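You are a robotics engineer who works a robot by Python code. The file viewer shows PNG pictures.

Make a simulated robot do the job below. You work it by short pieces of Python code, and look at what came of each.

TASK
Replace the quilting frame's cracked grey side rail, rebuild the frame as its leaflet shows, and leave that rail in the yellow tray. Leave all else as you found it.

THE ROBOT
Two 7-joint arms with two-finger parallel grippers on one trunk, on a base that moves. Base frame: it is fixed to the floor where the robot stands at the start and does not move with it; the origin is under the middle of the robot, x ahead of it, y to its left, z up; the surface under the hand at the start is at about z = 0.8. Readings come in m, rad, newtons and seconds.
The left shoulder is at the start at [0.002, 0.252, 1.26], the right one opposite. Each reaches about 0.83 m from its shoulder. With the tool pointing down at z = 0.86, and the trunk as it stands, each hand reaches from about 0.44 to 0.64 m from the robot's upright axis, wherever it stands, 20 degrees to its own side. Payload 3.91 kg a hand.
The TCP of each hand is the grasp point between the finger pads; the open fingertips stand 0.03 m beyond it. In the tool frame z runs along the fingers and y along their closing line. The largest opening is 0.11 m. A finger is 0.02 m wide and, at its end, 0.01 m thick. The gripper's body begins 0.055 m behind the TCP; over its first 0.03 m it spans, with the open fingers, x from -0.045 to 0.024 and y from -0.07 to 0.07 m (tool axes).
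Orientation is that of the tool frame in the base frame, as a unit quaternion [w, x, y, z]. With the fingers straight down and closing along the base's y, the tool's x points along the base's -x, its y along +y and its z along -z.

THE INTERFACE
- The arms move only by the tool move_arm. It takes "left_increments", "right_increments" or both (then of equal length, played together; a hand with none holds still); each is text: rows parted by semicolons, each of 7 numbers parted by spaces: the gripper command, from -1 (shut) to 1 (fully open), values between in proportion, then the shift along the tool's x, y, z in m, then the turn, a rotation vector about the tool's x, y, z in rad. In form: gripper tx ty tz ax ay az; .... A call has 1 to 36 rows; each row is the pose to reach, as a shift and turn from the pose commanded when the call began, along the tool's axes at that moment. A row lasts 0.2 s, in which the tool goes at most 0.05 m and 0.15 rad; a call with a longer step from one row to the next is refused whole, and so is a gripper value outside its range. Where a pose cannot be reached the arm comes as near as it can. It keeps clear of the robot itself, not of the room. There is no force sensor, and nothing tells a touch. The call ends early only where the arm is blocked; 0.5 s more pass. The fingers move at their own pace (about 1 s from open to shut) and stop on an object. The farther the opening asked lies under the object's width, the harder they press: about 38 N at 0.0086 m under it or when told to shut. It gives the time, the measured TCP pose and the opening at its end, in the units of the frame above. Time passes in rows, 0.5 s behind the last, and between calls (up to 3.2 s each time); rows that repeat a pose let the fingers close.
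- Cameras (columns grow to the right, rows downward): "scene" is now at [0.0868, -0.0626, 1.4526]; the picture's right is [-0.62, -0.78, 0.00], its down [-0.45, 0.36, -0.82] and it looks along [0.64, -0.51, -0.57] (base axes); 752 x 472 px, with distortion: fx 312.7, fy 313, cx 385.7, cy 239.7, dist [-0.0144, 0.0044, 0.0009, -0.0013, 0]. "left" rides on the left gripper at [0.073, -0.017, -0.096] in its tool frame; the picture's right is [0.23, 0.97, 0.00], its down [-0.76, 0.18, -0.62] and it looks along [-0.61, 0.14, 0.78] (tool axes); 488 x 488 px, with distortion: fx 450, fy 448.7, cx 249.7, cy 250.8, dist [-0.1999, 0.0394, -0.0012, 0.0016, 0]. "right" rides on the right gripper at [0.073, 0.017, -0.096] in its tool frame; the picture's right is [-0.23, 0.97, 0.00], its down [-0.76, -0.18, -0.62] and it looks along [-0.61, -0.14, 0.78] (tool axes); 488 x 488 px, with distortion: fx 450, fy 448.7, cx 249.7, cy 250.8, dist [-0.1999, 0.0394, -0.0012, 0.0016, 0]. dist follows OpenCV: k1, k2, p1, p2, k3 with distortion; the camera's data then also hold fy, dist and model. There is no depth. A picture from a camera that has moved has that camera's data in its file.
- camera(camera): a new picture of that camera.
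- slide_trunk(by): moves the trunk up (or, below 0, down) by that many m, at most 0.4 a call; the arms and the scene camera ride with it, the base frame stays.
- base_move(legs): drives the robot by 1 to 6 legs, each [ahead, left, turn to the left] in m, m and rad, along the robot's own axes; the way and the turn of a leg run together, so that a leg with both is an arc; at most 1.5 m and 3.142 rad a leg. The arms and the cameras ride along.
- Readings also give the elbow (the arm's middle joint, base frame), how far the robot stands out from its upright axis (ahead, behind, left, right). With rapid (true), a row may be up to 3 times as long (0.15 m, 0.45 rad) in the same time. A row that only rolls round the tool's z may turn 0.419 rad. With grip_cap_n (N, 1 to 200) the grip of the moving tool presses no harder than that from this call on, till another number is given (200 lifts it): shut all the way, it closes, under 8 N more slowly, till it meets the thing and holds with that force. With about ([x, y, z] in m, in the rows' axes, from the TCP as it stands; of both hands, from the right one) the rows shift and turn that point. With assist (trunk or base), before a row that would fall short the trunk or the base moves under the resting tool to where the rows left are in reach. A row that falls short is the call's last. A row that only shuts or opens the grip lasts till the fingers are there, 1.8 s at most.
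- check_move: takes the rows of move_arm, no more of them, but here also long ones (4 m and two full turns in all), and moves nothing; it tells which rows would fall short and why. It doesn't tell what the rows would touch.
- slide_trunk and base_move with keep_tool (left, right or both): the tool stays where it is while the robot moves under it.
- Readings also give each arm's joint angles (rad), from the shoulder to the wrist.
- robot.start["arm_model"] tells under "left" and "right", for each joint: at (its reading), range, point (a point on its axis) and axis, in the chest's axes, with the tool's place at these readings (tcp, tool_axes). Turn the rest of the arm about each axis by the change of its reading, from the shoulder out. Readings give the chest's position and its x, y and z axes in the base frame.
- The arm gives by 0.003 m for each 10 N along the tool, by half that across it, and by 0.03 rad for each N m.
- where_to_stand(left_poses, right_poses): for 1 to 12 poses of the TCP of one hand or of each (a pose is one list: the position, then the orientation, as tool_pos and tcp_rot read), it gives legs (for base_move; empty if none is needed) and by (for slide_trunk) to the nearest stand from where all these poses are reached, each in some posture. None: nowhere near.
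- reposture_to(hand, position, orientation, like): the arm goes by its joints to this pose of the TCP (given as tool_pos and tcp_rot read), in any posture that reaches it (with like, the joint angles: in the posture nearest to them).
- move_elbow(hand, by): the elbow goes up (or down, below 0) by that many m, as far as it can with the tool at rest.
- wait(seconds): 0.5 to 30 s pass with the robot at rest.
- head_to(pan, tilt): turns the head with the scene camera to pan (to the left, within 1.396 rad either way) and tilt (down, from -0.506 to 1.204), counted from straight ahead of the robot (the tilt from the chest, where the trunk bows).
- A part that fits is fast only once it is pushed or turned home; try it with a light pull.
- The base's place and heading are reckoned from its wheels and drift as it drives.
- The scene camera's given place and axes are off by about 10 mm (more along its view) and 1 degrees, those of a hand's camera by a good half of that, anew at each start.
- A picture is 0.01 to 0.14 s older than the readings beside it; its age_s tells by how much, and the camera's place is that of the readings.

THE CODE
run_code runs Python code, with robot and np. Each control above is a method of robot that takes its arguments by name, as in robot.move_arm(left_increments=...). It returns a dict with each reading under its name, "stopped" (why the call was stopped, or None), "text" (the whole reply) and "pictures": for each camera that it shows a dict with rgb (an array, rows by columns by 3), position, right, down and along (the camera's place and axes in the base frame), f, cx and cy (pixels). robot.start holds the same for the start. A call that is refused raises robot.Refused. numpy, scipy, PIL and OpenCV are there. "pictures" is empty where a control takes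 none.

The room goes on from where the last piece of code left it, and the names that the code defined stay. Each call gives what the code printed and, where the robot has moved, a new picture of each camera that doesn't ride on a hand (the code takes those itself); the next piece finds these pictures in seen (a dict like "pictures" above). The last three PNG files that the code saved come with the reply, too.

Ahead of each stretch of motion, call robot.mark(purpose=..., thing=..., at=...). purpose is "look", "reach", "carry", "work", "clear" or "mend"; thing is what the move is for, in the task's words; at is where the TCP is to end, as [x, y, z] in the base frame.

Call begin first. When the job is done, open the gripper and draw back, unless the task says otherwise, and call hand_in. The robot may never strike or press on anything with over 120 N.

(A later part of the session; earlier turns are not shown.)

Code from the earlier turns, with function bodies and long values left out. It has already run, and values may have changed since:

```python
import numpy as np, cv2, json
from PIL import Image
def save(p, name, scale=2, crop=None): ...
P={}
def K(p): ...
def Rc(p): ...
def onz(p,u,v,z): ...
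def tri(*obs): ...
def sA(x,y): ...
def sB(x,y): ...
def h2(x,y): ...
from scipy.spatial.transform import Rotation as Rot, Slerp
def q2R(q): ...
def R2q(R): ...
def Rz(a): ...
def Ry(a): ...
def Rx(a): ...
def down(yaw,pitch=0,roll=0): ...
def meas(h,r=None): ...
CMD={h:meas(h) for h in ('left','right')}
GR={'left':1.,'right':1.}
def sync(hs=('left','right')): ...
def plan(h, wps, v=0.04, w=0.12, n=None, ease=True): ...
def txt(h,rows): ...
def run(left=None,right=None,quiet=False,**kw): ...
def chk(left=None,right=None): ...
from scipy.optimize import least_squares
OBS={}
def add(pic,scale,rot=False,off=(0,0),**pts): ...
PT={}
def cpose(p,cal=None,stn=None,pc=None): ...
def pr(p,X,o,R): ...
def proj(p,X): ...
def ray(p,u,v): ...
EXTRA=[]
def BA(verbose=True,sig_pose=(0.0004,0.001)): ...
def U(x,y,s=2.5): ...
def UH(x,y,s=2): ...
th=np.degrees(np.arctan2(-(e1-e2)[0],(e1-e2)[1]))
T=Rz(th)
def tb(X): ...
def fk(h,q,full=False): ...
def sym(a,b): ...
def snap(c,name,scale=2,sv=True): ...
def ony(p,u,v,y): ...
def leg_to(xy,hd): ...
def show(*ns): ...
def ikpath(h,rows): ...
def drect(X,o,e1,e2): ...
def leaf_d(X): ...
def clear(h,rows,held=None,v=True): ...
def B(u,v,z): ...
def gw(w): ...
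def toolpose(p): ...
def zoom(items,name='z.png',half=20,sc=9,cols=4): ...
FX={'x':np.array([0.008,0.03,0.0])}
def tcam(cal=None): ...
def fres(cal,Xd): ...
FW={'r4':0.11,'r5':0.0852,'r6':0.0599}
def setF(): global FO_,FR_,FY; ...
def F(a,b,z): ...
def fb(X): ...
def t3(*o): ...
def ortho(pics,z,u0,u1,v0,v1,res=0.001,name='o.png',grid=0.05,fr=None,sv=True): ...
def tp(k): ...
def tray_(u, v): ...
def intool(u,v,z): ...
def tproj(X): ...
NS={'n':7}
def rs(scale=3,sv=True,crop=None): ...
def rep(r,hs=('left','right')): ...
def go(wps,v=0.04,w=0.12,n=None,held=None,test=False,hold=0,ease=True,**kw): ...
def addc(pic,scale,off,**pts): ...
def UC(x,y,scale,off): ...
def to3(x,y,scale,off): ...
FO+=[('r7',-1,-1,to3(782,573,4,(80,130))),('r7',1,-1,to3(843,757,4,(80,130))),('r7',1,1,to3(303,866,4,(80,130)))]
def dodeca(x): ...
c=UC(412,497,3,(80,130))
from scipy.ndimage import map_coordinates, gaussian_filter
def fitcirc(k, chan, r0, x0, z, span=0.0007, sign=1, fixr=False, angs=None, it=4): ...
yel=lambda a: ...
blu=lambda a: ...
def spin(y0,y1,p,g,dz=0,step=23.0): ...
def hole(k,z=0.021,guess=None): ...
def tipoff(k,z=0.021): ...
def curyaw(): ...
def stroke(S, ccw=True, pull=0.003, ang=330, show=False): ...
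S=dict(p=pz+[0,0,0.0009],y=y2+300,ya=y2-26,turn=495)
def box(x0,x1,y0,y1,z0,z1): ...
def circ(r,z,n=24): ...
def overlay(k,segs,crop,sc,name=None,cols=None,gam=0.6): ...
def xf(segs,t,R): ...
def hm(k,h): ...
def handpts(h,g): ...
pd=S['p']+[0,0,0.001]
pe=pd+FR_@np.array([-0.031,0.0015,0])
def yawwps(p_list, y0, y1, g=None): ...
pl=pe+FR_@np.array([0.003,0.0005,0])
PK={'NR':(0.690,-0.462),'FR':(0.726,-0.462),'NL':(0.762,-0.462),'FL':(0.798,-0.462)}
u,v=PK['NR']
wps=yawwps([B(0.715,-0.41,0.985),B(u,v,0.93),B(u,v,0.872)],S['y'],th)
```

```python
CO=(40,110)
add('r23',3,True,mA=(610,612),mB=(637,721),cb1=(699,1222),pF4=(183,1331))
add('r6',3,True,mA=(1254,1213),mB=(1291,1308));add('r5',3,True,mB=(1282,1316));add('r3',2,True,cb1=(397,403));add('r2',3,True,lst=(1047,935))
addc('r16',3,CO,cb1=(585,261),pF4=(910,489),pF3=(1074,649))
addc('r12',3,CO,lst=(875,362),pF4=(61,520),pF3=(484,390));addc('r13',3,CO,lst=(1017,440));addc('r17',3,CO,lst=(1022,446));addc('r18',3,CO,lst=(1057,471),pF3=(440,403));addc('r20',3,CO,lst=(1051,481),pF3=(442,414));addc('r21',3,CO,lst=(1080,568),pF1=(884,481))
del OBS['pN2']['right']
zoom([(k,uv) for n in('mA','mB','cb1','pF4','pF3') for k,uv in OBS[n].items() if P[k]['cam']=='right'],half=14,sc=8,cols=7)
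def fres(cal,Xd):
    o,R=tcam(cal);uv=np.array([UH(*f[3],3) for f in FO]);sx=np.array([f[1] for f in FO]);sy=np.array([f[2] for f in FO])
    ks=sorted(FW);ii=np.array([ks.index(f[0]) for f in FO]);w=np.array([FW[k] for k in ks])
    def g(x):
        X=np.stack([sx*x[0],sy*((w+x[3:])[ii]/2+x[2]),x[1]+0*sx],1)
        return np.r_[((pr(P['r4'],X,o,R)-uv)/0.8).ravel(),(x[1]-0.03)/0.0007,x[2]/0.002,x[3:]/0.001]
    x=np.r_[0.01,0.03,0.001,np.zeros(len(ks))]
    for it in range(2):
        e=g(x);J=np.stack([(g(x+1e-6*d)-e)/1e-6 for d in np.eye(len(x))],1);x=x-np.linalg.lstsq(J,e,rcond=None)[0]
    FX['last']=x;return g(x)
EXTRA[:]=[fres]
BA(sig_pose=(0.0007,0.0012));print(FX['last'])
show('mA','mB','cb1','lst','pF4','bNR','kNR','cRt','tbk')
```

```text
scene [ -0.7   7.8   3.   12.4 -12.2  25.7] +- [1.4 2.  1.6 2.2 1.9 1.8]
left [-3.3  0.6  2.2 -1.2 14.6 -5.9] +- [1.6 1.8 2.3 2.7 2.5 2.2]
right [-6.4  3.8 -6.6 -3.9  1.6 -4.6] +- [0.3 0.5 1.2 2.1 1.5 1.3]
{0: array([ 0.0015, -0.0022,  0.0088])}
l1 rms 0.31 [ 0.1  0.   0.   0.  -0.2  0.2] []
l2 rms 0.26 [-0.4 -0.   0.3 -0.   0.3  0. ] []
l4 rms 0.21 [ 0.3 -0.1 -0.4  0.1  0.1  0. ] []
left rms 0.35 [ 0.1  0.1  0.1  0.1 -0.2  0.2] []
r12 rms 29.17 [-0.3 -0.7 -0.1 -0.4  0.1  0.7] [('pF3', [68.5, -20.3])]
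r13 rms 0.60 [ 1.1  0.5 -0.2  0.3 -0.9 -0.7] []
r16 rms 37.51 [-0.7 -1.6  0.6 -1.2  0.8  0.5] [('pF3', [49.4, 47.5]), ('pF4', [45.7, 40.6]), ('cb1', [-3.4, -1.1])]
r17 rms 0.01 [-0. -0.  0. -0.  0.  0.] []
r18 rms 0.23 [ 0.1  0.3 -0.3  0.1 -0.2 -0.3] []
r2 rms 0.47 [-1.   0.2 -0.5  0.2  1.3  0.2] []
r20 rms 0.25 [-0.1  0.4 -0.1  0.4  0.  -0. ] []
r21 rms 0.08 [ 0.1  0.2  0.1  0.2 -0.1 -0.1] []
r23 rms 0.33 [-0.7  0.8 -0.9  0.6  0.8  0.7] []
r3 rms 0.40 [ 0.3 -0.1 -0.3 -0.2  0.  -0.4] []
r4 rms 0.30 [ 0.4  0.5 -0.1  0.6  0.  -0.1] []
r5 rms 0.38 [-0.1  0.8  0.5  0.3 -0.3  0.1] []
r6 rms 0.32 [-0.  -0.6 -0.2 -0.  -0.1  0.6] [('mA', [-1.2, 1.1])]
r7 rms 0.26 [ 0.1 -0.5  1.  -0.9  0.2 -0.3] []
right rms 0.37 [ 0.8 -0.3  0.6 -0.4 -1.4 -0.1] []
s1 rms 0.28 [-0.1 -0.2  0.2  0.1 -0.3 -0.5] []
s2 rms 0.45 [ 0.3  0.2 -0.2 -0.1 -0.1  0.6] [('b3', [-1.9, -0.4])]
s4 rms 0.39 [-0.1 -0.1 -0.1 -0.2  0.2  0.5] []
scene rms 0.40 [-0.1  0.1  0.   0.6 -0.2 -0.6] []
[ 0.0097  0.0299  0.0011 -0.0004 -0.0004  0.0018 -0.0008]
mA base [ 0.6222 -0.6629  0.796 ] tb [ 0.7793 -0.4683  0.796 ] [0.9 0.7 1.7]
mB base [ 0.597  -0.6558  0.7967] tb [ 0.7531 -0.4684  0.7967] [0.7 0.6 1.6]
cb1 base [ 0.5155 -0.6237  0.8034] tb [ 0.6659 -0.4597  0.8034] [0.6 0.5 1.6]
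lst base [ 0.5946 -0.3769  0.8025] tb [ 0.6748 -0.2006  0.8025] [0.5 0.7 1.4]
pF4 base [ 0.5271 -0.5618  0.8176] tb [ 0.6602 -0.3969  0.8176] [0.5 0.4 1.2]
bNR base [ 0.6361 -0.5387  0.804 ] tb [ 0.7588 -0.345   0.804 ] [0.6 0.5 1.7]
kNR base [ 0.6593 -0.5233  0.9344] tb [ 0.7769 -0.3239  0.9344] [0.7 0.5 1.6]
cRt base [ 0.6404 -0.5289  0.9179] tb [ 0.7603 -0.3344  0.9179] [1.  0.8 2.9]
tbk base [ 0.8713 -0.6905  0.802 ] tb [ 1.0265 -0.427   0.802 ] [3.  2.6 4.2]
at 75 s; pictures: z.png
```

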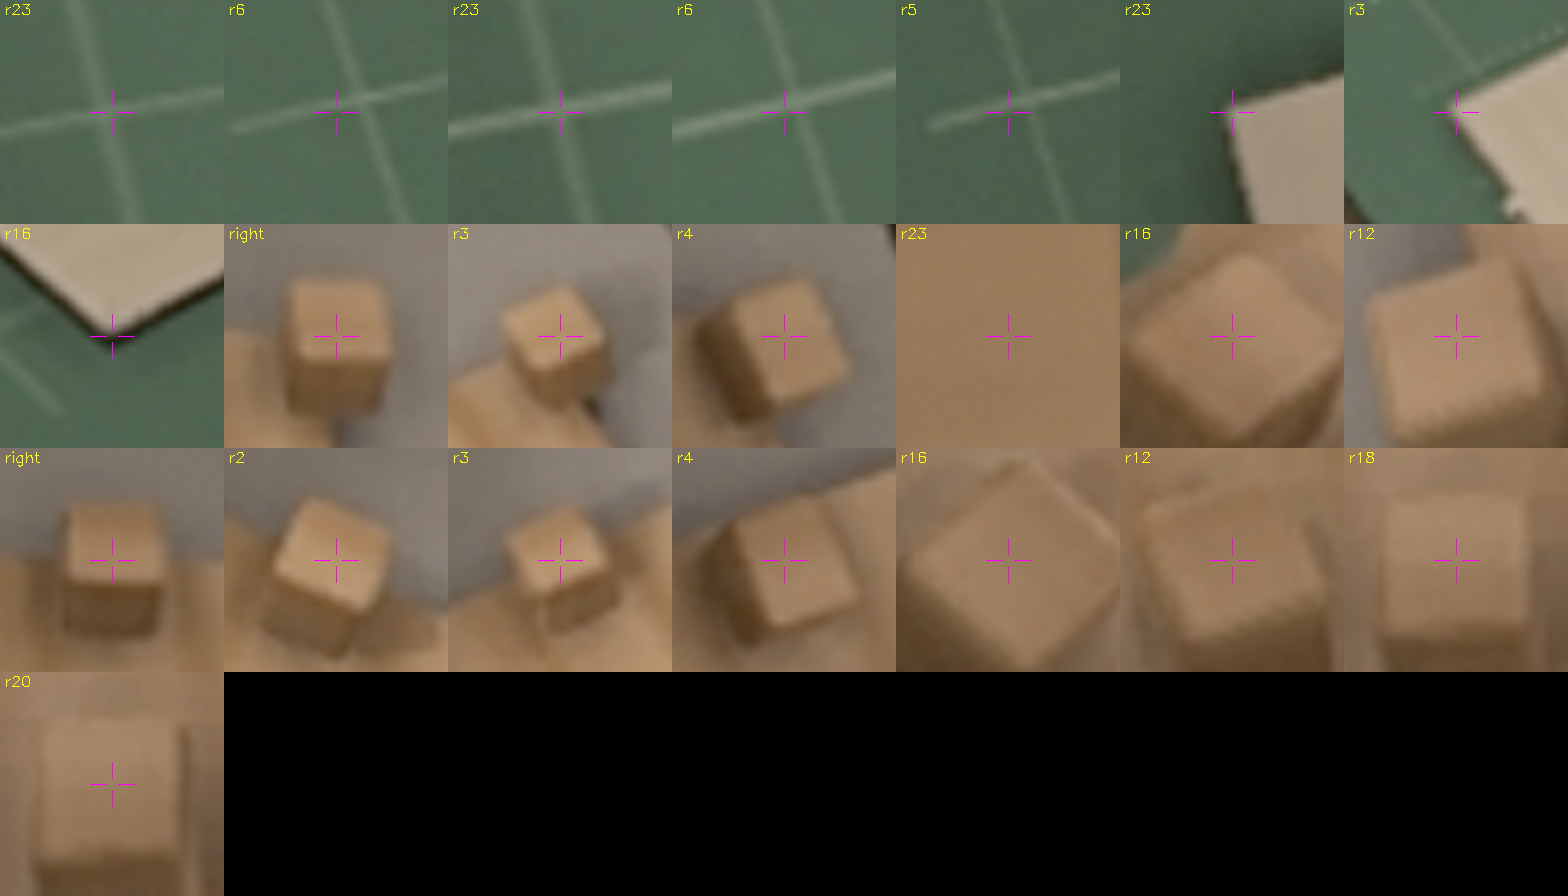

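```python
def nudge(n,k,dx,dy,sc):
    u,v=OBS[n][k];s=1 if P[k]['cam']=='scene' else -1;OBS[n][k]=(u+s*dx/sc,v+s*dy/sc)
OBS['pF2']['r16']=OBS['pF3'].pop('r16');OBS['pF3']['r16']=OBS['pF4'].pop('r16');OBS['pF2']['r12']=OBS['pF3'].pop('r12')
nudge('mA','r6',26,-12,8);nudge('mB','r6',13,-11,8);nudge('mB','r5',17,-9,8);nudge('mA','r23',-5,0,8);nudge('mB','r23',-2,0,8)
nudge('pF4','right',2,-18,8);nudge('pF3','right',2,-18,8);nudge('pF2','right',2,-18,8);nudge('pF1','right',2,-18,8);nudge('pF4','r3',-5,-10,8);nudge('pF3','r3',-2,-8,8);nudge('pF4','r4',5,0,8);nudge('pF3','r4',8,0,8);nudge('pF3','r2',-3,-5,8);nudge('pF4','r12',0,5,8);nudge('cb1','r23',-4,-3,8);nudge('cb1','r3',-5,-3,8);nudge('cb1','r16',0,-3,8)
BA(sig_pose=(0.0007,0.0012));print(FX['last'])
show('mA','mB','cb1','lst','pF4','bNR','kNR','cRt','tbk')
```

```text
scene [ -1.2   7.7   1.5  12.6 -12.2  25. ] +- [1.4 2.  1.6 2.2 1.8 1.8]
left [-2.4  0.6  1.2 -1.  14.5 -6.1] +- [1.6 1.8 2.3 2.7 2.5 2.2]
right [-6.6  4.1 -7.4 -2.3  2.5 -3.6] +- [0.3 0.5 1.1 2.1 1.5 1.3]
{0: array([ 0.001 , -0.0026,  0.0089])}
l1 rms 0.32 [ 0.1 -0.   0.1 -0.1 -0.2  0.2] []
l2 rms 0.26 [-0.4  0.   0.3  0.1  0.3  0.1] []
l4 rms 0.21 [ 0.3 -0.  -0.4  0.2  0.2  0. ] []
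left rms 0.35 [ 0.1  0.1  0.1  0.1 -0.3  0.2] []
r12 rms 0.21 [-0.5 -0.5 -0.1 -0.5  0.4  0.4] []
r13 rms 0.47 [ 0.9  0.4 -0.2  0.2 -0.8 -0.6] []
r16 rms 0.32 [ 0.   1.1  0.2  0.6  0.1 -0.4] []
r17 rms 0.09 [-0.2 -0.1  0.  -0.1  0.2  0.2] []
r18 rms 0.09 [ 0.  -0.1  0.  -0.1  0.  -0. ] []
r2 rms 0.37 [-0.8  0.3  0.   0.2  0.6  0.3] []
r20 rms 0.20 [-0.2 -0.1  0.2  0.1  0.3  0.3] []
r21 rms 0.09 [-0.1  0.   0.1  0.1  0.1  0.1] []
r23 rms 0.09 [-0.6  0.2 -0.6  0.1  0.4  0.1] []
r3 rms 0.38 [ 0.1 -0.4 -0.2 -0.3  0.  -0.6] []
r4 rms 0.25 [ 0.6  0.  -0.3  0.1 -0.1  0.5] []
r5 rms 0.32 [-0.1  0.6  0.3  0.2 -0.5  0.1] []
r6 rms 0.26 [-0.1 -0.6 -0.4  0.2 -0.1  0.3] []
r7 rms 0.26 [ 0.  -0.6  1.  -1.   0.2 -0.3] []
right rms 0.57 [ 1.  -0.3 -0.  -0.1 -0.5 -0.2] []
s1 rms 0.28 [-0.1  0.   0.2  0.3 -0.2 -0.2] []
s2 rms 0.45 [ 0.3  0.3 -0.2 -0.1 -0.1  0.6] [('b3', [-1.9, -0.4])]
s4 rms 0.39 [-0.1 -0.2 -0.1 -0.3  0.3  0.3] []
scene rms 0.41 [-0.2  0.   0.1  0.5 -0.2 -0.8] []
[ 0.0097  0.03    0.0013 -0.0003 -0.0003  0.0017 -0.001 ]
mA base [ 0.6208 -0.6629  0.7987] tb [ 0.7779 -0.4687  0.7987] [0.8 0.7 1.6]
mB base [ 0.5963 -0.6562  0.7985] tb [ 0.7525 -0.4689  0.7985] [0.7 0.6 1.5]
cb1 base [ 0.5162 -0.6243  0.8018] tb [ 0.6667 -0.4601  0.8018] [0.5 0.5 1.4]
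lst base [ 0.5946 -0.377   0.8023] tb [ 0.6748 -0.2007  0.8023] [0.5 0.6 1.3]
pF4 base [ 0.5271 -0.5623  0.8183] tb [ 0.6604 -0.3975  0.8183] [0.5 0.4 1.1]
bNR base [ 0.6356 -0.5385  0.804 ] tb [ 0.7583 -0.3449  0.804 ] [0.6 0.5 1.6]
kNR base [ 0.6586 -0.523   0.9355] tb [ 0.7761 -0.3238  0.9355] [0.7 0.5 1.6]
cRt base [ 0.6396 -0.5285  0.9193] tb [ 0.7594 -0.3342  0.9193] [0.9 0.8 2.9]
tbk base [ 0.8709 -0.6904  0.8017] tb [ 1.0261 -0.4269  0.8017] [3.  2.6 4.2]
at 75 s; pictures: none, as the robot has not moved
```

```python
go([(B(u,v,0.846),None,None),(B(u,v,0.838),None,None)],v=0.008)
k=rs(3,crop=(80,130,380,440))
def knobpose(k,z=0.022):
    # full pose of the knob top from its yellow outline is not needed; hole centre only
    h,e=hole(k,z);return h
print(knobpose('r23'),knobpose(k))
```

```text
clear hand 0.127@5 arm 0.154@5 held 9.000@0 wall 0.271 ikerr 0.0001 n=6 q [-0.49  0.53  1.    1.61  0.78 -1.64 -0.16] elb [ 0.39  -0.391  1.027]
t 76.4 None right F [-0.0978 -0.1278  0.8389] dpF [0.1 1.1 0.9] drF [-2.1  1.9 -1.1] w 0.0249 q [-0.49  0.54  1.    1.61  0.78 -1.65 -0.16] elb [ 0.391 -0.39   1.024] chz 1.2633
r24 cam-tool F [-0.0975 -0.1261  0.8374] dpF [ 0.3  2.9 -0.6] drF [-0.1  1.9 -1.7]
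[0.0035 0.0001 0.0032] [0.0035 0.0001 0.0032]
at 76 s; pictures: scene, r24.png
```

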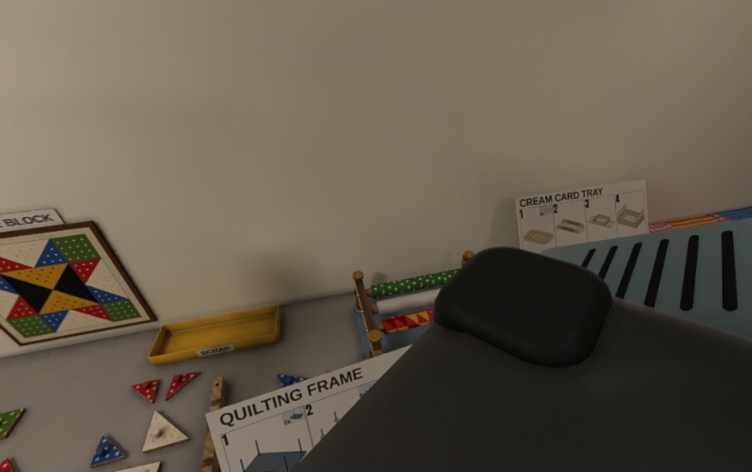

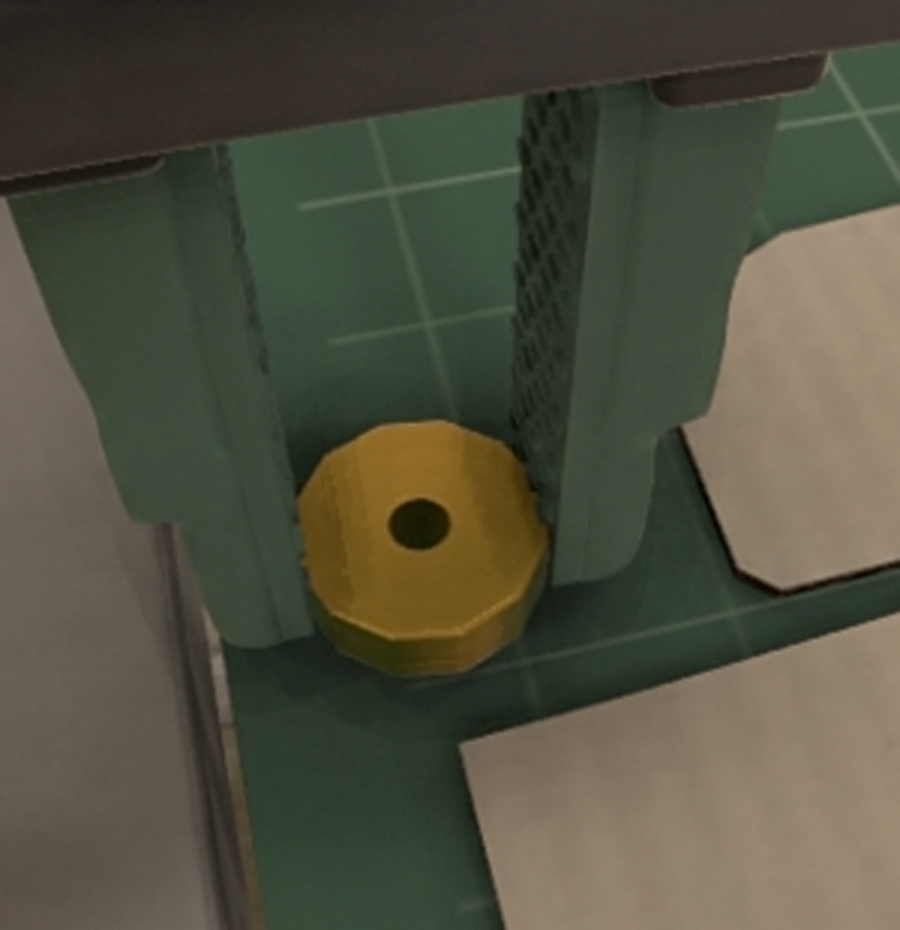

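```python
go([(B(u,v,0.835),None,None)],n=1)
k=rs(sv=False)
robot.mark(purpose="clear", thing="near right brass knob", at=B(u,v,0.98).tolist())
p_=CMD['right'][0]
run(right=[(p_+[0,0,0.0],CMD['right'][1],gw(0.038))])
k2=rs(3,crop=(80,130,380,440));print(knobpose(k),knobpose(k2))
```

```text
clear hand 0.126@0 arm 0.153@0 held 9.000@0 wall 0.271 ikerr 0.0000 n=1 q [-0.49  0.53  1.    1.6   0.78 -1.64 -0.17] elb [ 0.39  -0.39   1.026]
t 76.9 None right F [-0.0982 -0.1287  0.8366] dpF [-0.3  0.3  1.6] drF [-2.  -0.1 -1.1] w 0.0249 q [-0.49  0.53  1.    1.61  0.78 -1.64 -0.16] elb [ 0.389 -0.392  1.028] chz 1.2633
r25 cam-tool F [-0.0981 -0.1279  0.8364] dpF [-0.2  1.   1.4] drF [ 0.1  2.3 -0.7]
t 77.5 None right F [-0.099  -0.127   0.8348] dpF [-1.1  2.  -0.2] drF [-0.1  2.  -1.1] w 0.0379 q [-0.49  0.53  0.99  1.6   0.78 -1.64 -0.16] elb [ 0.391 -0.391  1.025] chz 1.2633
r26 cam-tool F [-0.097  -0.1289  0.8349] dpF [ 0.9  0.  -0.1] drF [-1.5  1.8 -1.1]
[0.0035 0.0001 0.0032] [0.0027 0.     0.0033]
at 78 s; pictures: scene, r26.png
```

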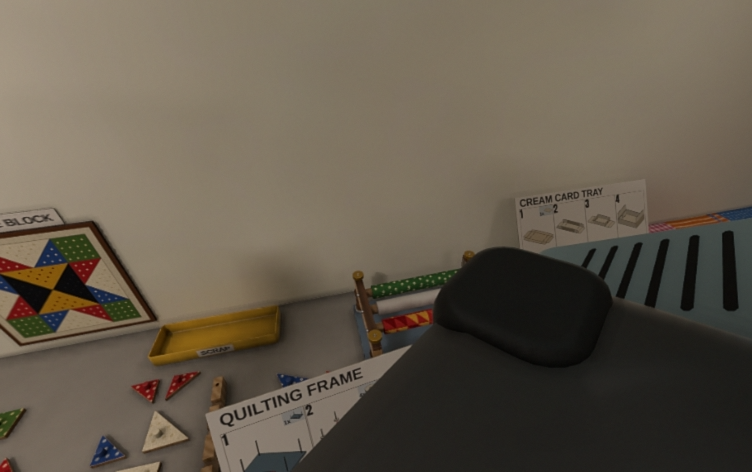

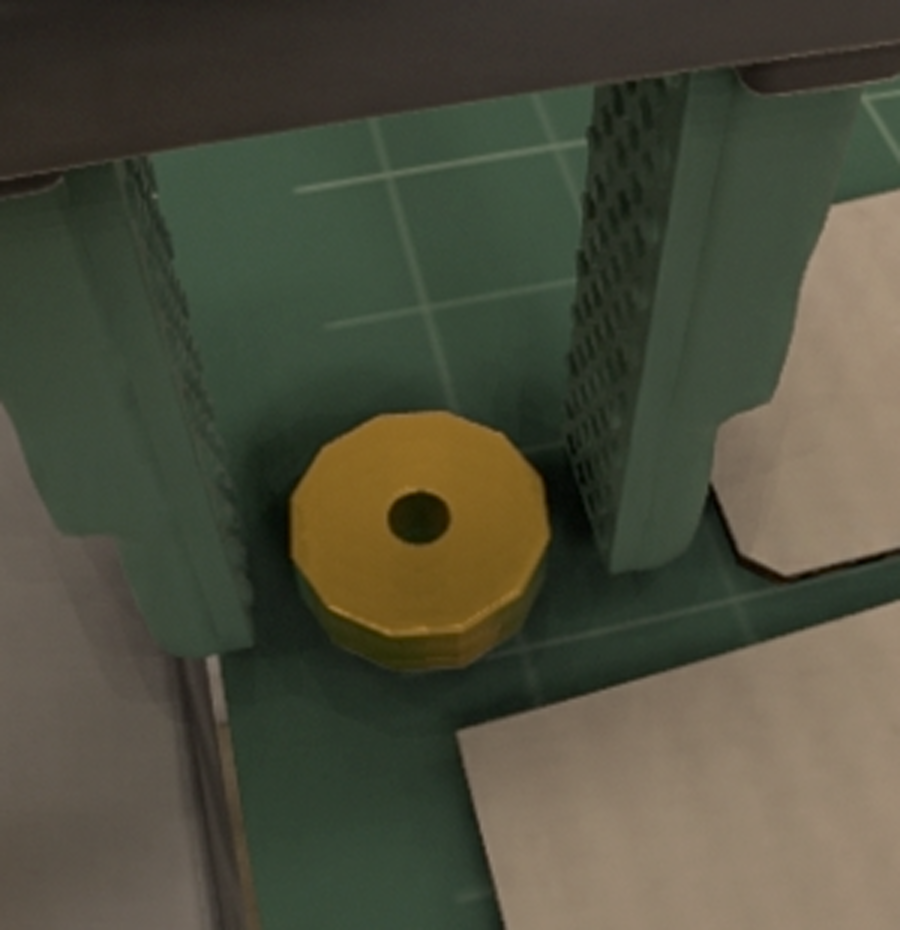

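```python
PKI={'NR':dict(p=CMD['right'][0].copy(),R=CMD['right'][1].copy(),pic=k2)}
robot.mark(purpose="reach", thing="far right brass knob", at=B(0.94,-0.322,0.958).tolist())
go([(B(u,v,0.88),None,None),(B(0.71,-0.43,1.0),None,None),(B(0.775,-0.30,1.11),down(th),gw(0.07))])
k=rs(3)
```

```text
clear hand 0.129@0 arm 0.158@0 held 9.000@0 wall 0.186 ikerr 0.0002 n=10 q [-0.6   1.18  1.12  1.95  1.41 -2.01  0.64] elb [ 0.533 -0.444  1.174]
t 80.0 None right F [0.0013 0.0252 1.1106] dpF [-1.6  1.5  0.6] drF [-6.1  3.8 -3. ] w 0.0702 q [-0.78  1.21  1.23  1.95  1.46 -1.94  0.66] elb [ 0.532 -0.449  1.194] chz 1.2616
r27 cam-tool F [0.0029 0.026  1.1093] dpF [-0.1  2.3 -0.7] drF [-4.7  1.6 -1.1]
at 80 s; pictures: scene, r27.png
```

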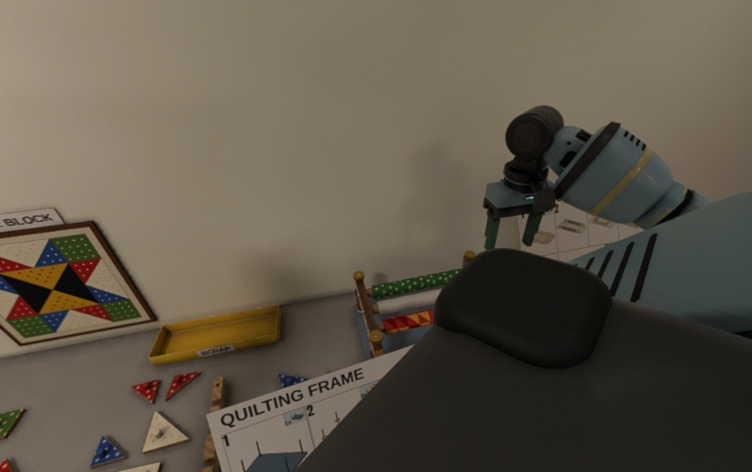

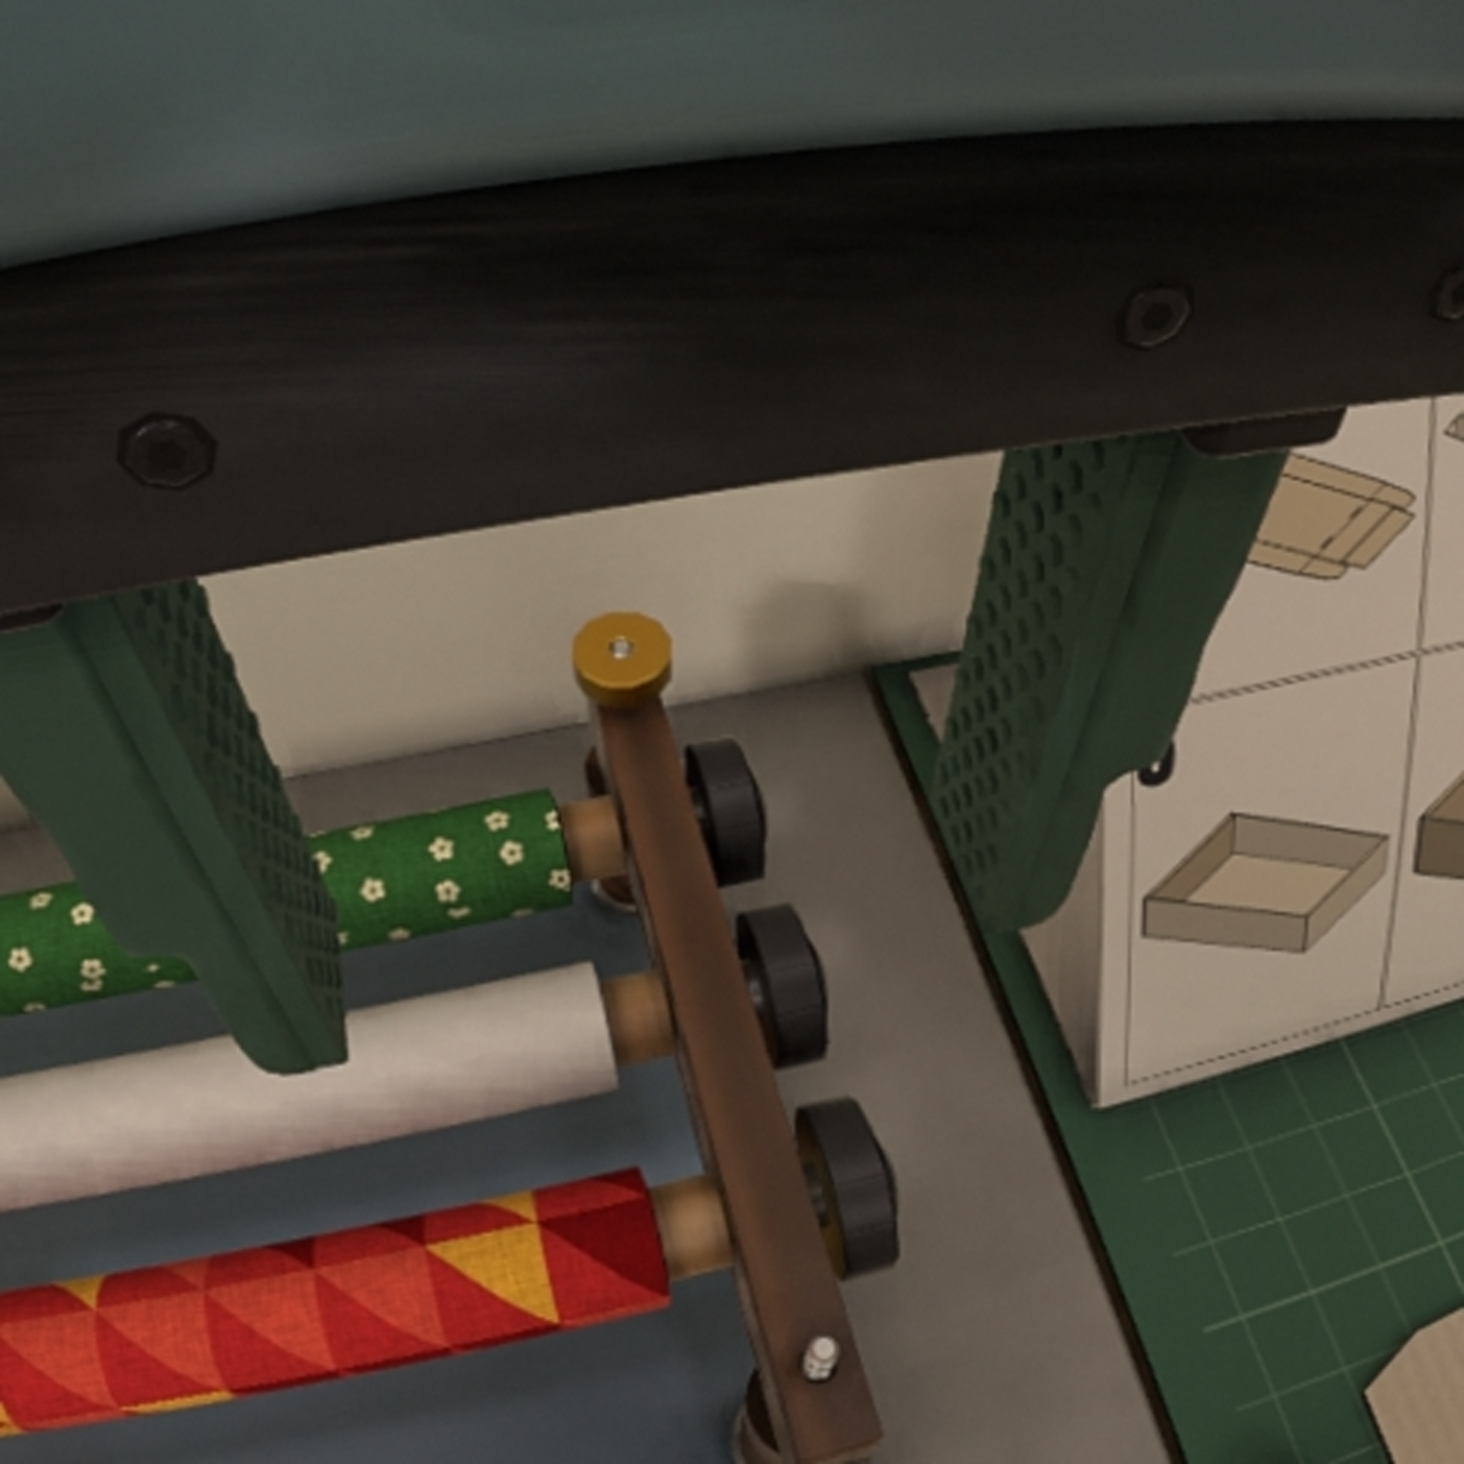

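```python
ZT=0.9355
pNR=onz('r27',*UH(823,1349,3),ZT);pFR=onz('r27',*UH(621,646,3),ZT);print(tb(pNR),tb(pFR),np.linalg.norm(pFR-pNR))
print('wall',[tb(onz('r27',*UH(x,y,3),0.801)) for x,y in[(300,774),(560,722),(860,671)]])
def clear(h,rows,held=None,v=True):
    ik=ikpath(h,rows);out=[]
    for (p,R,g),(q,pts,e) in zip(rows,ik):
        S=handpts(h,g);X=p+S[:,:3]@R.T;dh=(leaf_d(X)-S[:,3]).min();dw=(1.02-(X@T)[:,0]-S[:,3]).min()
        f=np.linspace(0,1,13)[:,None];fa=pts[3]+f*(pts[5]-pts[3]);ua=pts[1]+f*(pts[3]-pts[1])
        da=min((leaf_d(fa)-0.068).min(),(leaf_d(ua)-0.07).min())
        do=(leaf_d(p+held[:,:3]@R.T)-held[:,3]).min() if held is not None else 9
        out.append([dh,da,do,dw,e])
    out=np.array(out)
    if v: print('clear hand %.3f@%d arm %.3f@%d held %.3f@%d wall %.3f ikerr %.4f n=%d'%(out[:,0].min(),out[:,0].argmin(),out[:,1].min(),out[:,1].argmin(),out[:,2].min(),out[:,2].argmin(),out[:,3].min(),out[:,4].max(),len(rows)),'q',ik[-1][0].round(2),'elb',tb(ik[-1][1][3]).round(3))
    return out
def atz(p,z): return np.array([p[0],p[1],z])
for yy in range(-130,150,10):
    S_=handpts('right',gw(0.036));X=atz(pFR,0.958)+S_[:,:3]@down(th+yy).T;print(yy,round((1.02-(X@T)[:,0]-S_[:,3]).min(),3),end=' | ')
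print()
wps=yawwps([atz(pFR,1.0)],th,th-100);wps[-1]=(wps[-1][0],wps[-1][1],gw(0.042))
wps=[(p,R,gw(0.07+(0.042-0.07)*(i+1)/len(wps))) for i,(p,R,g) in enumerate(wps)]
go(wps,w=0.14)
k=rs(3,crop=(40,110,440,488))
```

```text
[ 0.7522 -0.3227  0.9355] [ 0.9429 -0.3182  0.9355] 0.1908006469512654
wall [array([ 1.0242, -0.2015,  0.801 ]), array([ 1.0273, -0.3033,  0.801 ]), array([ 1.0267, -0.425 ,  0.801 ])]
-130 -0.011 | -120 -0.001 | -110 0.01 | -100 0.016 | -90 0.017 | -80 0.016 | -70 0.015 | -60 0.017 | -50 0.02 | -40 0.024 | -30 0.025 | -20 0.025 | -10 0.025 | 0 0.025 | 10 0.025 | 20 0.025 | 30 0.025 | 40 0.024 | 50 0.02 | 60 0.017 | 70 0.015 | 80 0.016 | 90 0.017 | 100 0.016 | 110 0.015 | 120 0.017 | 130 0.017 | 140 0.005 | 
clear hand 0.083@13 arm 0.120@13 held 9.000@0 wall 0.016 ikerr 0.0002 n=14 q [-1.01  1.75  0.75  1.1   1.82 -1.27  2.01] elb [ 0.65  -0.368  1.274]
t 83.4 None right F [ 0.1686 -0.0098  1.    ] dpF [0.4 1.6 0. ] drF [-3.  -2.7 -3.1] w 0.0418 q [-0.95  1.76  0.66  1.11  1.85 -1.25  2.01] elb [ 0.648 -0.368  1.281] chz 1.2616
r28 cam-tool F [ 0.1692 -0.0104  0.9995] dpF [ 1.   1.  -0.5] drF [-1.6 -4.7 -0.7]
at 83 s; pictures: scene, r28.png
```

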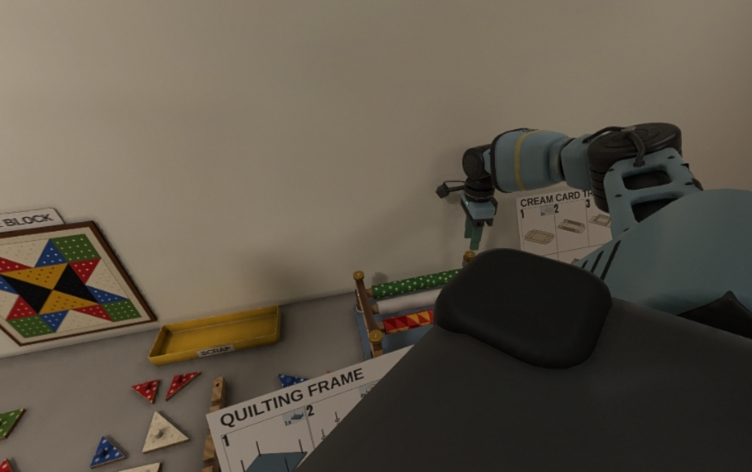

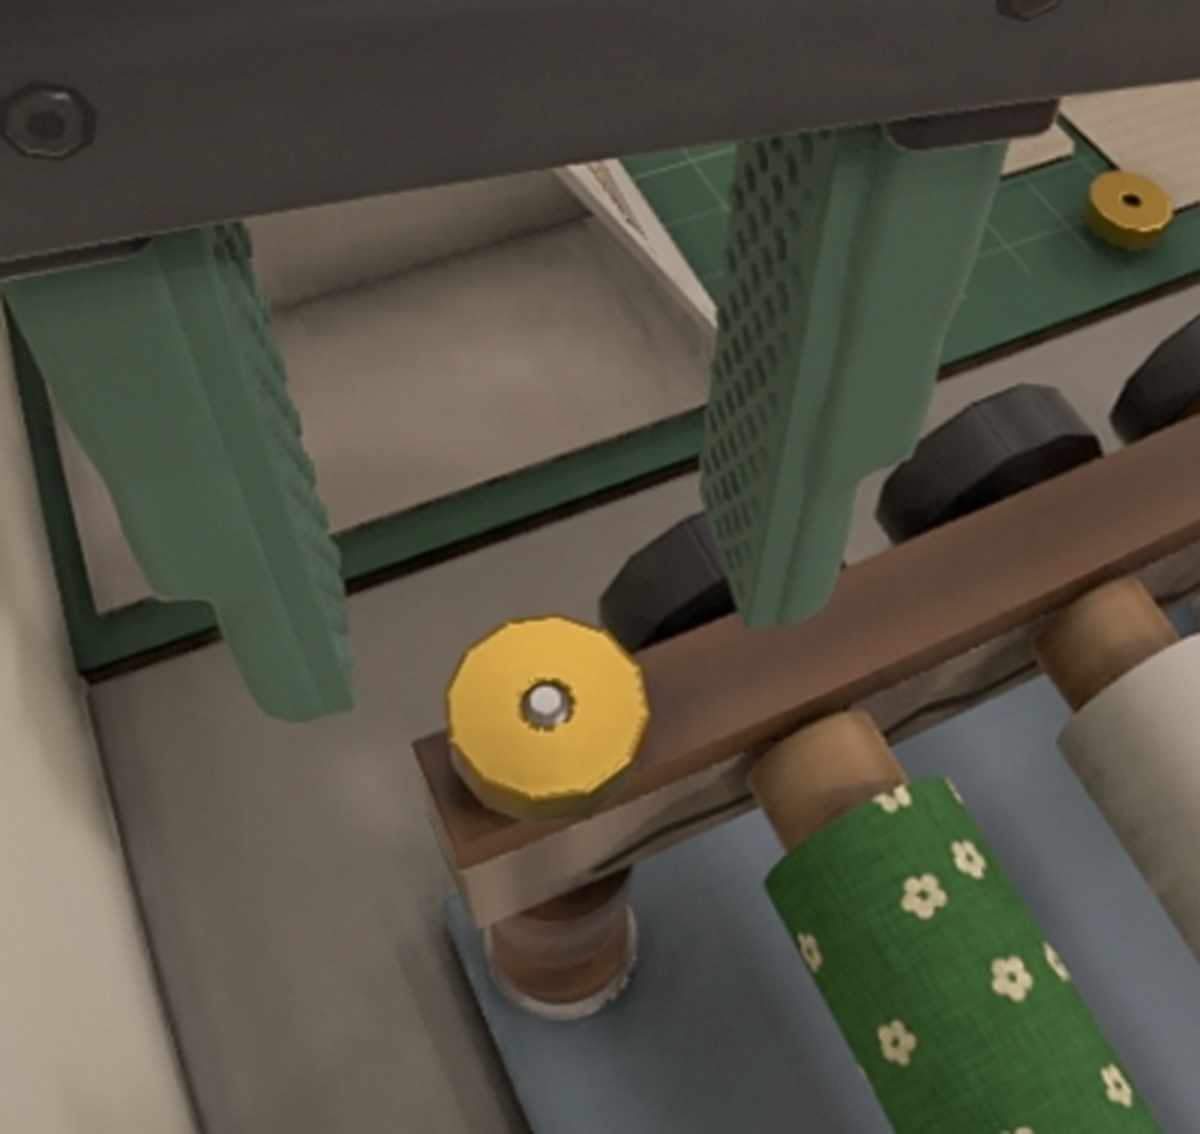

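```python
from scipy.spatial import ConvexHull
KR=0.0141;KT=0.010
def ychan(k):
    a=P[k]['rgb'].astype(float);return gaussian_filter((np.minimum(a[...,0],a[...,1]*1.35)-a[...,2])/(a.sum(2)/3+25),0.5)
def kverts(x): return np.r_[dodeca([x[0],x[1],x[2],x[3],KR]),dodeca([x[0],x[1],x[2]+KT,x[3],KR])]
def fitknob(k,x0,z,freez=False,draw=None,hull_y=1):
    im=ychan(k);best=None
    for ph in (0,10,20):
        x=np.array([x0[0],x0[1],z,ph],float)
        for span in (9,5,3,2,2):
            uv=tproj(kverts(x));hv=ConvexHull(uv).vertices;I=[];J=[];Fr=[];E=[];W=[]
            for i,j in zip(hv,np.roll(hv,-1)):
                d=uv[j]-uv[i];L=np.linalg.norm(d);nrm=np.array([d[1],-d[0]])/L
                for f in (np.arange(int(L/1.5))+.5)/max(int(L/1.5),1):
                    s=np.linspace(-span,span,41);q=uv[i]+f*d+s[:,None]*nrm;pf=map_coordinates(im,[q[:,1],q[:,0]],order=1);g=-np.gradient(pf,s);m=g.argmax()
                    wv=np.clip(g[max(m-4,0):m+5],0,None)**2;sm=(wv*s[max(m-4,0):m+5]).sum()/(wv.sum()+1e-12)
                    I.append(i);J.append(j);E.append(uv[i]+f*d+sm*nrm);W.append(min(max(g[m],0)/0.15,1))
            I=np.array(I);J=np.array(J);E=np.array(E);W=np.array(W)
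            def f_(y):
                xx=np.array([y[0],y[1],y[2] if freez else z,y[3]]);u=tproj(kverts(xx));d=u[J]-u[I];d/=np.linalg.norm(d,axis=1,keepdims=True)
                return W*((E-u[I])[:,0]*d[:,1]-(E-u[I])[:,1]*d[:,0])
            s=least_squares(f_,x,loss='cauchy',f_scale=0.4,x_scale=[1e-3,1e-3,1e-3,3]);x=s.x
            if not freez: x[2]=z
        sc=np.median(np.abs(s.fun))
        if best is None or s.cost<best[1]: best=(x.copy(),s.cost,sc)
    x=best[0];x[3]%=30
    if draw:
        cc=tproj(x[:3])[0];u0,v0=(487-cc).astype(int)-65;img=np.rot90(P[k]['rgb'],2)[max(v0,0):v0+130,max(u0,0):u0+130];img=cv2.resize(np.ascontiguousarray(img),None,fx=5,fy=5,interpolation=cv2.INTER_CUBIC)
        for q in (487-tproj(kverts(x))-[max(u0,0),max(v0,0)]+.5)*5-.5: cv2.circle(img,(int(q[0]),int(q[1])),2,(255,0,255),-1)
        Image.fromarray(img).save(draw)
    return x,best[2]
def w2t(k,X):
    t,R=tp(k);return R.T@(np.array(X)-t)
def t2w(k,X):
    t,R=tp(k);return t+R@np.array(X)
ZK=0.9343
for kk,g in (('r7',[0,0,0.0225]),('r14',[0.001,0.001,0.0225]),('r15',[0,0,0.0225]),('r16',[0,0,0.0225]),('r26',[0.002,0,0.021]),('r6',w2t('r6',atz(PT['kNR'],ZK))),('r28',w2t('r28',atz(pFR,ZK)))):
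    x,e=fitknob(kk,g,g[2],True);x2,e2=fitknob(kk,g,g[2],False,draw='a.png');print(kk,'free',x,round(e,2),'world',tb(t2w(kk,x[:3])),'fixed',x2,round(e2,2),tb(t2w(kk,x2[:3])))
```

```text
r7 free [-0.0023 -0.0001  0.0234 19.1759] 0.27 world [ 0.7766 -0.3231  0.9335] fixed [-0.0018 -0.      0.0225 20.6122] 0.38 [ 0.7761 -0.323   0.9344]
r14 free [-0.0014  0.0012  0.0251  8.3472] 0.28 world [ 0.7727 -0.3238  0.9348] fixed [0.0003 0.0012 0.0225 8.9618] 0.52 [ 0.7743 -0.3236  0.9374]
r15 free [-0.002  -0.0013  0.0242  8.0647] 0.25 world [ 0.7759 -0.3243  0.9339] fixed [-0.001  -0.0012  0.0225  8.0828] 0.49 [ 0.7749 -0.3243  0.9355]
r16 free [-0.0027  0.0015  0.0255  8.7933] 0.26 world [ 0.7745 -0.3263  0.9326] fixed [-0.0005  0.0017  0.0225  9.6837] 0.37 [ 0.7756 -0.3243  0.9356]
r26 free [ 0.0025  0.      0.0211 23.0837] 0.4 world [ 0.6883 -0.4619  0.8138] fixed [ 0.0026  0.0001  0.021  23.0009] 0.4 [ 0.6882 -0.4619  0.8139]
r6 free [-0.0046 -0.003   0.0898 25.3042] 0.52 world [ 0.779  -0.3235  0.9304] fixed [-0.0026 -0.0028  0.0859 26.6924] 0.31 [ 0.777  -0.3234  0.9343]
r28 free [-0.0019 -0.0006  0.0637 19.1962] 0.31 world [ 0.9432 -0.319   0.9358] fixed [-0.0028 -0.0007  0.0652 19.8257] 0.4 [ 0.9429 -0.3198  0.9343]
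at 83 s; pictures: a.png
```

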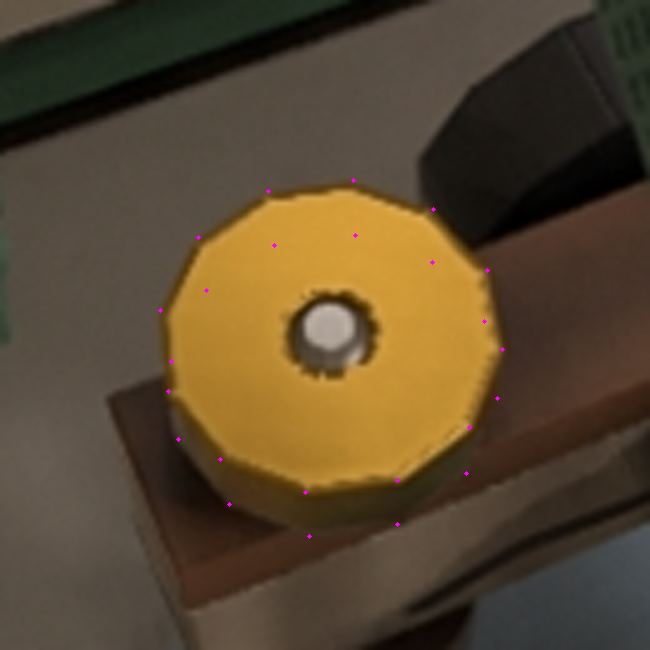

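```python
def fitG(ks):
    def f(x):
        Q=Rot.from_rotvec(x[3:]).as_matrix();c0=np.array([0.7,-0.5,0.95]);e=[]
        for k in ks:
            pc,Rcm=P[k]['cmd'];pp=Q@(pc-c0)+c0+x[:3]
            for t,R in (tp(k),meas('right',P[k]['rd'])): e+=[(t-pp)/0.0008,Rot.from_matrix(R@(Q@Rcm).T).as_rotvec()/0.0025]
        return np.concatenate(e)
    s=least_squares(f,np.zeros(6),x_scale=1e-3);e=s.fun.reshape(-1,6);print('G',(s.x*1e3).round(1),'resid',(e.std(0)*[.8,.8,.8,2.5,2.5,2.5]).round(2));return s.x
def applyG(x):
    Q=Rot.from_rotvec(x[3:]).as_matrix();c0=np.array([0.7,-0.5,0.95]);p_,R=CMD['right'];CMD['right']=(Q@(p_-c0)+c0+x[:3],Q@R)
G=fitG(['r7','r14','r15','r16','r22','r23','r24','r26','r27','r28']);applyG(G)
KR=0.014;KT=0.009
def knobat(k,Xw,draw=None):
    g=w2t(k,Xw);x,e=fitknob(k,g,g[2],False,draw);z=g[2]
    h,e2=hole(k,z,guess=tproj(x[:3])[0]);t,R=tp(k);y=np.degrees(np.arctan2(-R[1,0],-R[0,0]))
    dphi=(x[3]-15+15)%30-15   # turn about tool z that brings the flats square to the fingers
    print(k,'sil',(x[:2]*1e3).round(1),'hole',(h*1e3).round(1),'z',round(z,4),'dphi %.1f'%dphi,'e %.2f %.3f'%(e,e2),'tb',tb(t2w(k,[h[0],h[1],z])))
    return t2w(k,[h[0],h[1],z]),y-dphi,np.array([h[0],h[1],z])
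for kk in('r7','r14','r15','r16'): knobat(kk,atz(PT['kNR'],ZK+(0.0005 if kk!='r7' else 0)))
X,yf,_=knobat('r28',atz(pFR,ZK));print(tb(X),yf-th)
ya=yf;ZG=0.9575
go([(atz(X,ZG),down(ya),gw(0.038))],v=0.015)
k=rs(3,crop=(80,130,380,440));X2,yf2,xt=knobat(k,atz(X,ZK))
```

```text
G [ 0.4  1.  -0.3 -2.2  0.9 -2.8] resid [0.75 0.7  0.96 1.93 2.38 2.27]
r7 sil [-1.7  0. ] hole [-1.1  0.   3.4] z 0.0226 dphi 3.8 e 0.36 0.051 tb [ 0.7754 -0.3229  0.9343]
r14 sil [-1.   1.3] hole [-1.   1.3  3.5] z 0.0251 dphi -7.2 e 0.42 0.036 tb [ 0.7731 -0.3239  0.9348]
r15 sil [-1.2 -1.2] hole [-0.8 -1.1  3.3] z 0.0232 dphi -7.5 e 0.35 0.089 tb [ 0.7746 -0.3242  0.9348]
r16 sil [-1.2  1.7] hole [-0.8  1.5  3.7] z 0.0233 dphi -5.6 e 0.22 0.106 tb [ 0.7752 -0.3245  0.9348]
r28 sil [-3.  -0.7] hole [-2.4 -0.8  3.8] z 0.0652 dphi -1.6 e 0.50 0.155 tb [ 0.9429 -0.3194  0.9343]
[ 0.9429 -0.3194  0.9343] -98.42484172738457
clear hand 0.080@3 arm 0.091@3 held 9.000@0 wall 0.015 ikerr 0.0002 n=4 q [-1.1   1.81  0.65  1.05  1.96 -1.12  1.94] elb [ 0.662 -0.354  1.27 ]
t 84.7 None right F [ 0.168  -0.014   0.9579] dpF [-0.1 -1.5  0.4] drF [ 0.1  2.8 -0.1] w 0.0382 q [-0.97  1.86  0.44  1.05  2.07 -1.08  1.9 ] elb [ 0.667 -0.343  1.286] chz 1.2598
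r29 cam-tool F [ 0.1681 -0.0126  0.9566] dpF [ 0.  -0.1 -0.9] drF [-2.5  4.3 -0.7]
r29 sil [-0.8 -0.7] hole [-0.3 -0.8  3.8] z 0.0223 dphi 4.7 e 0.30 0.133 tb [ 0.942  -0.3197  0.9343]
at 85 s; pictures: scene, r29.png
```

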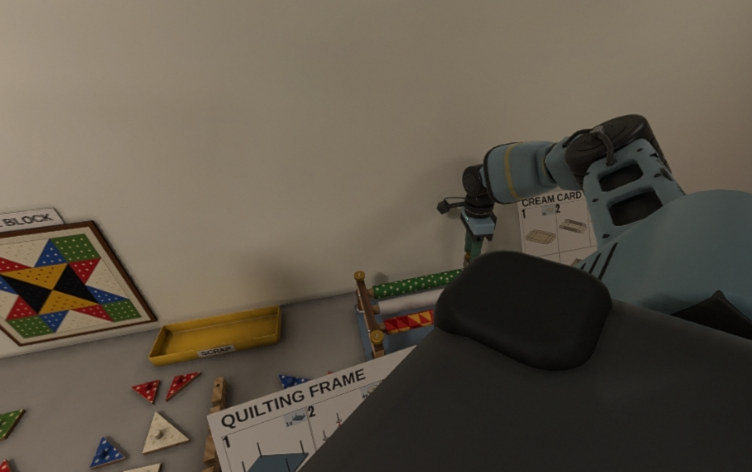

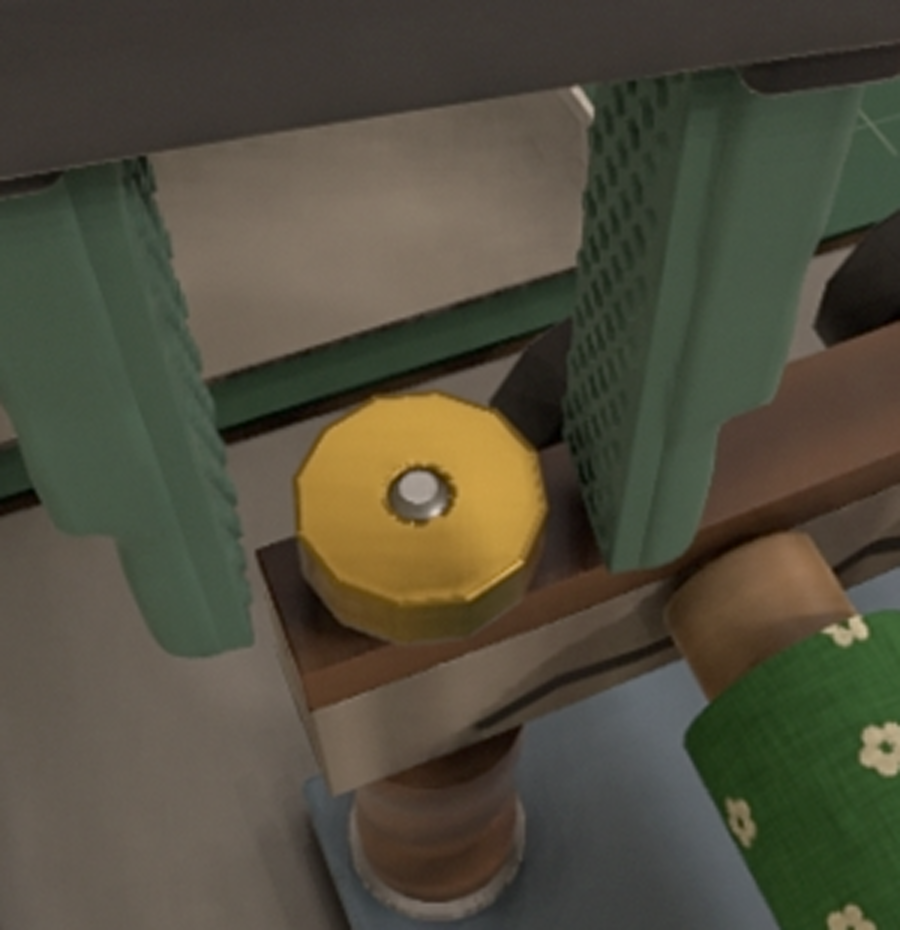

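```python
AX=np.array([-0.0008,0.0001])
def stroke(S,ccw=True,pull=0.003,first=False,ang=None):
    p=S['p'];y=S['y'];ya=S['ya'];sg=1 if ccw else -1;g=gw(0.036);ang=ang or S['ang']
    if first: rows=[(p,down(ya),GR['right']),(p,down(ya),-1)] if GR['right']>-1 else []
    else: rows=[(p,down(y),-1),(p,down(y),g)]+spin(y,ya,p,g,step=23.5)+[(p,down(ya),-1)]
    dz=sg*ang/360*0.001
    rows+=[(p+[0,0,pull/2],down(ya+sg*6),-1)]+spin(ya+sg*6,ya+sg*ang,p+[0,0,pull/2],-1,dz=dz+pull/2,step=23.5)
    r=run(right=rows,quiet=True);S['p']=p+[0,0,dz];S['y']=ya+sg*ang;S['turn']+=sg*ang
    k='r%d'%NS['n'];NS['n']+=1;snap('right',k,sv=False);P[k]['cmd']=(CMD['right'][0].copy(),CMD['right'][1].copy());t,R=tp(k);pm,Rm=meas('right')
    d=T.T@((t+pm)/2-S['p'])*1e3;dr=(Rot.from_matrix(R@CMD['right'][1].T).as_rotvec()[2]+Rot.from_matrix(Rm@CMD['right'][1].T).as_rotvec()[2])/2
    print(k,'t',r['t'],'turns %.2f'%(S['turn']/360),'off from no-load',d.round(1),'dyaw %.1f'%(dr*1e3),'w',r['right_width'],'j7',r['right_joint angles'][6],'elb',tb(r['right_elbow']).round(3),r['stopped'])
    return k,d,dr,r
def centred(xt): 
    return CMD['right'][0]+CMD['right'][1]@np.array([xt[0]-AX[0],xt[1]-AX[1],0])
S=dict(p=centred(xt),y=th-104,ya=th-104,ang=238,turn=0)
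robot.mark(purpose="work", thing="far right brass knob", at=S['p'].tolist())
k,d,dr,r=stroke(S,first=True)
ks=[k]
for i in range(2):
    k,d,dr,r=stroke(S);ks.append(k)
    if d[2]>1.8 or r['stopped']: break
save(np.rot90(P[k]['rgb'],2)[110:488,40:440],'a.png',3)
zoom([(kk,c) for kk in ['r29']+ks],half=55,sc=4,cols=4)
```

```text
r30 t 88.0 turns 0.66 off from no-load [-0.5 -0.2 -0. ] dyaw 2.0 w 0.0248 j7 -2.14 elb [ 0.665 -0.346  1.283] None
r31 t 94.6 turns 1.32 off from no-load [-0.1 -0.6  0.3] dyaw -1.3 w 0.0262 j7 -2.129 elb [ 0.662 -0.348  1.278] None
r32 t 101.4 turns 1.98 off from no-load [-0.2 -0.3  0.7] dyaw -0.4 w 0.027 j7 -2.129 elb [ 0.662 -0.351  1.28 ] None
at 101 s; pictures: scene, a.png, z.png
```

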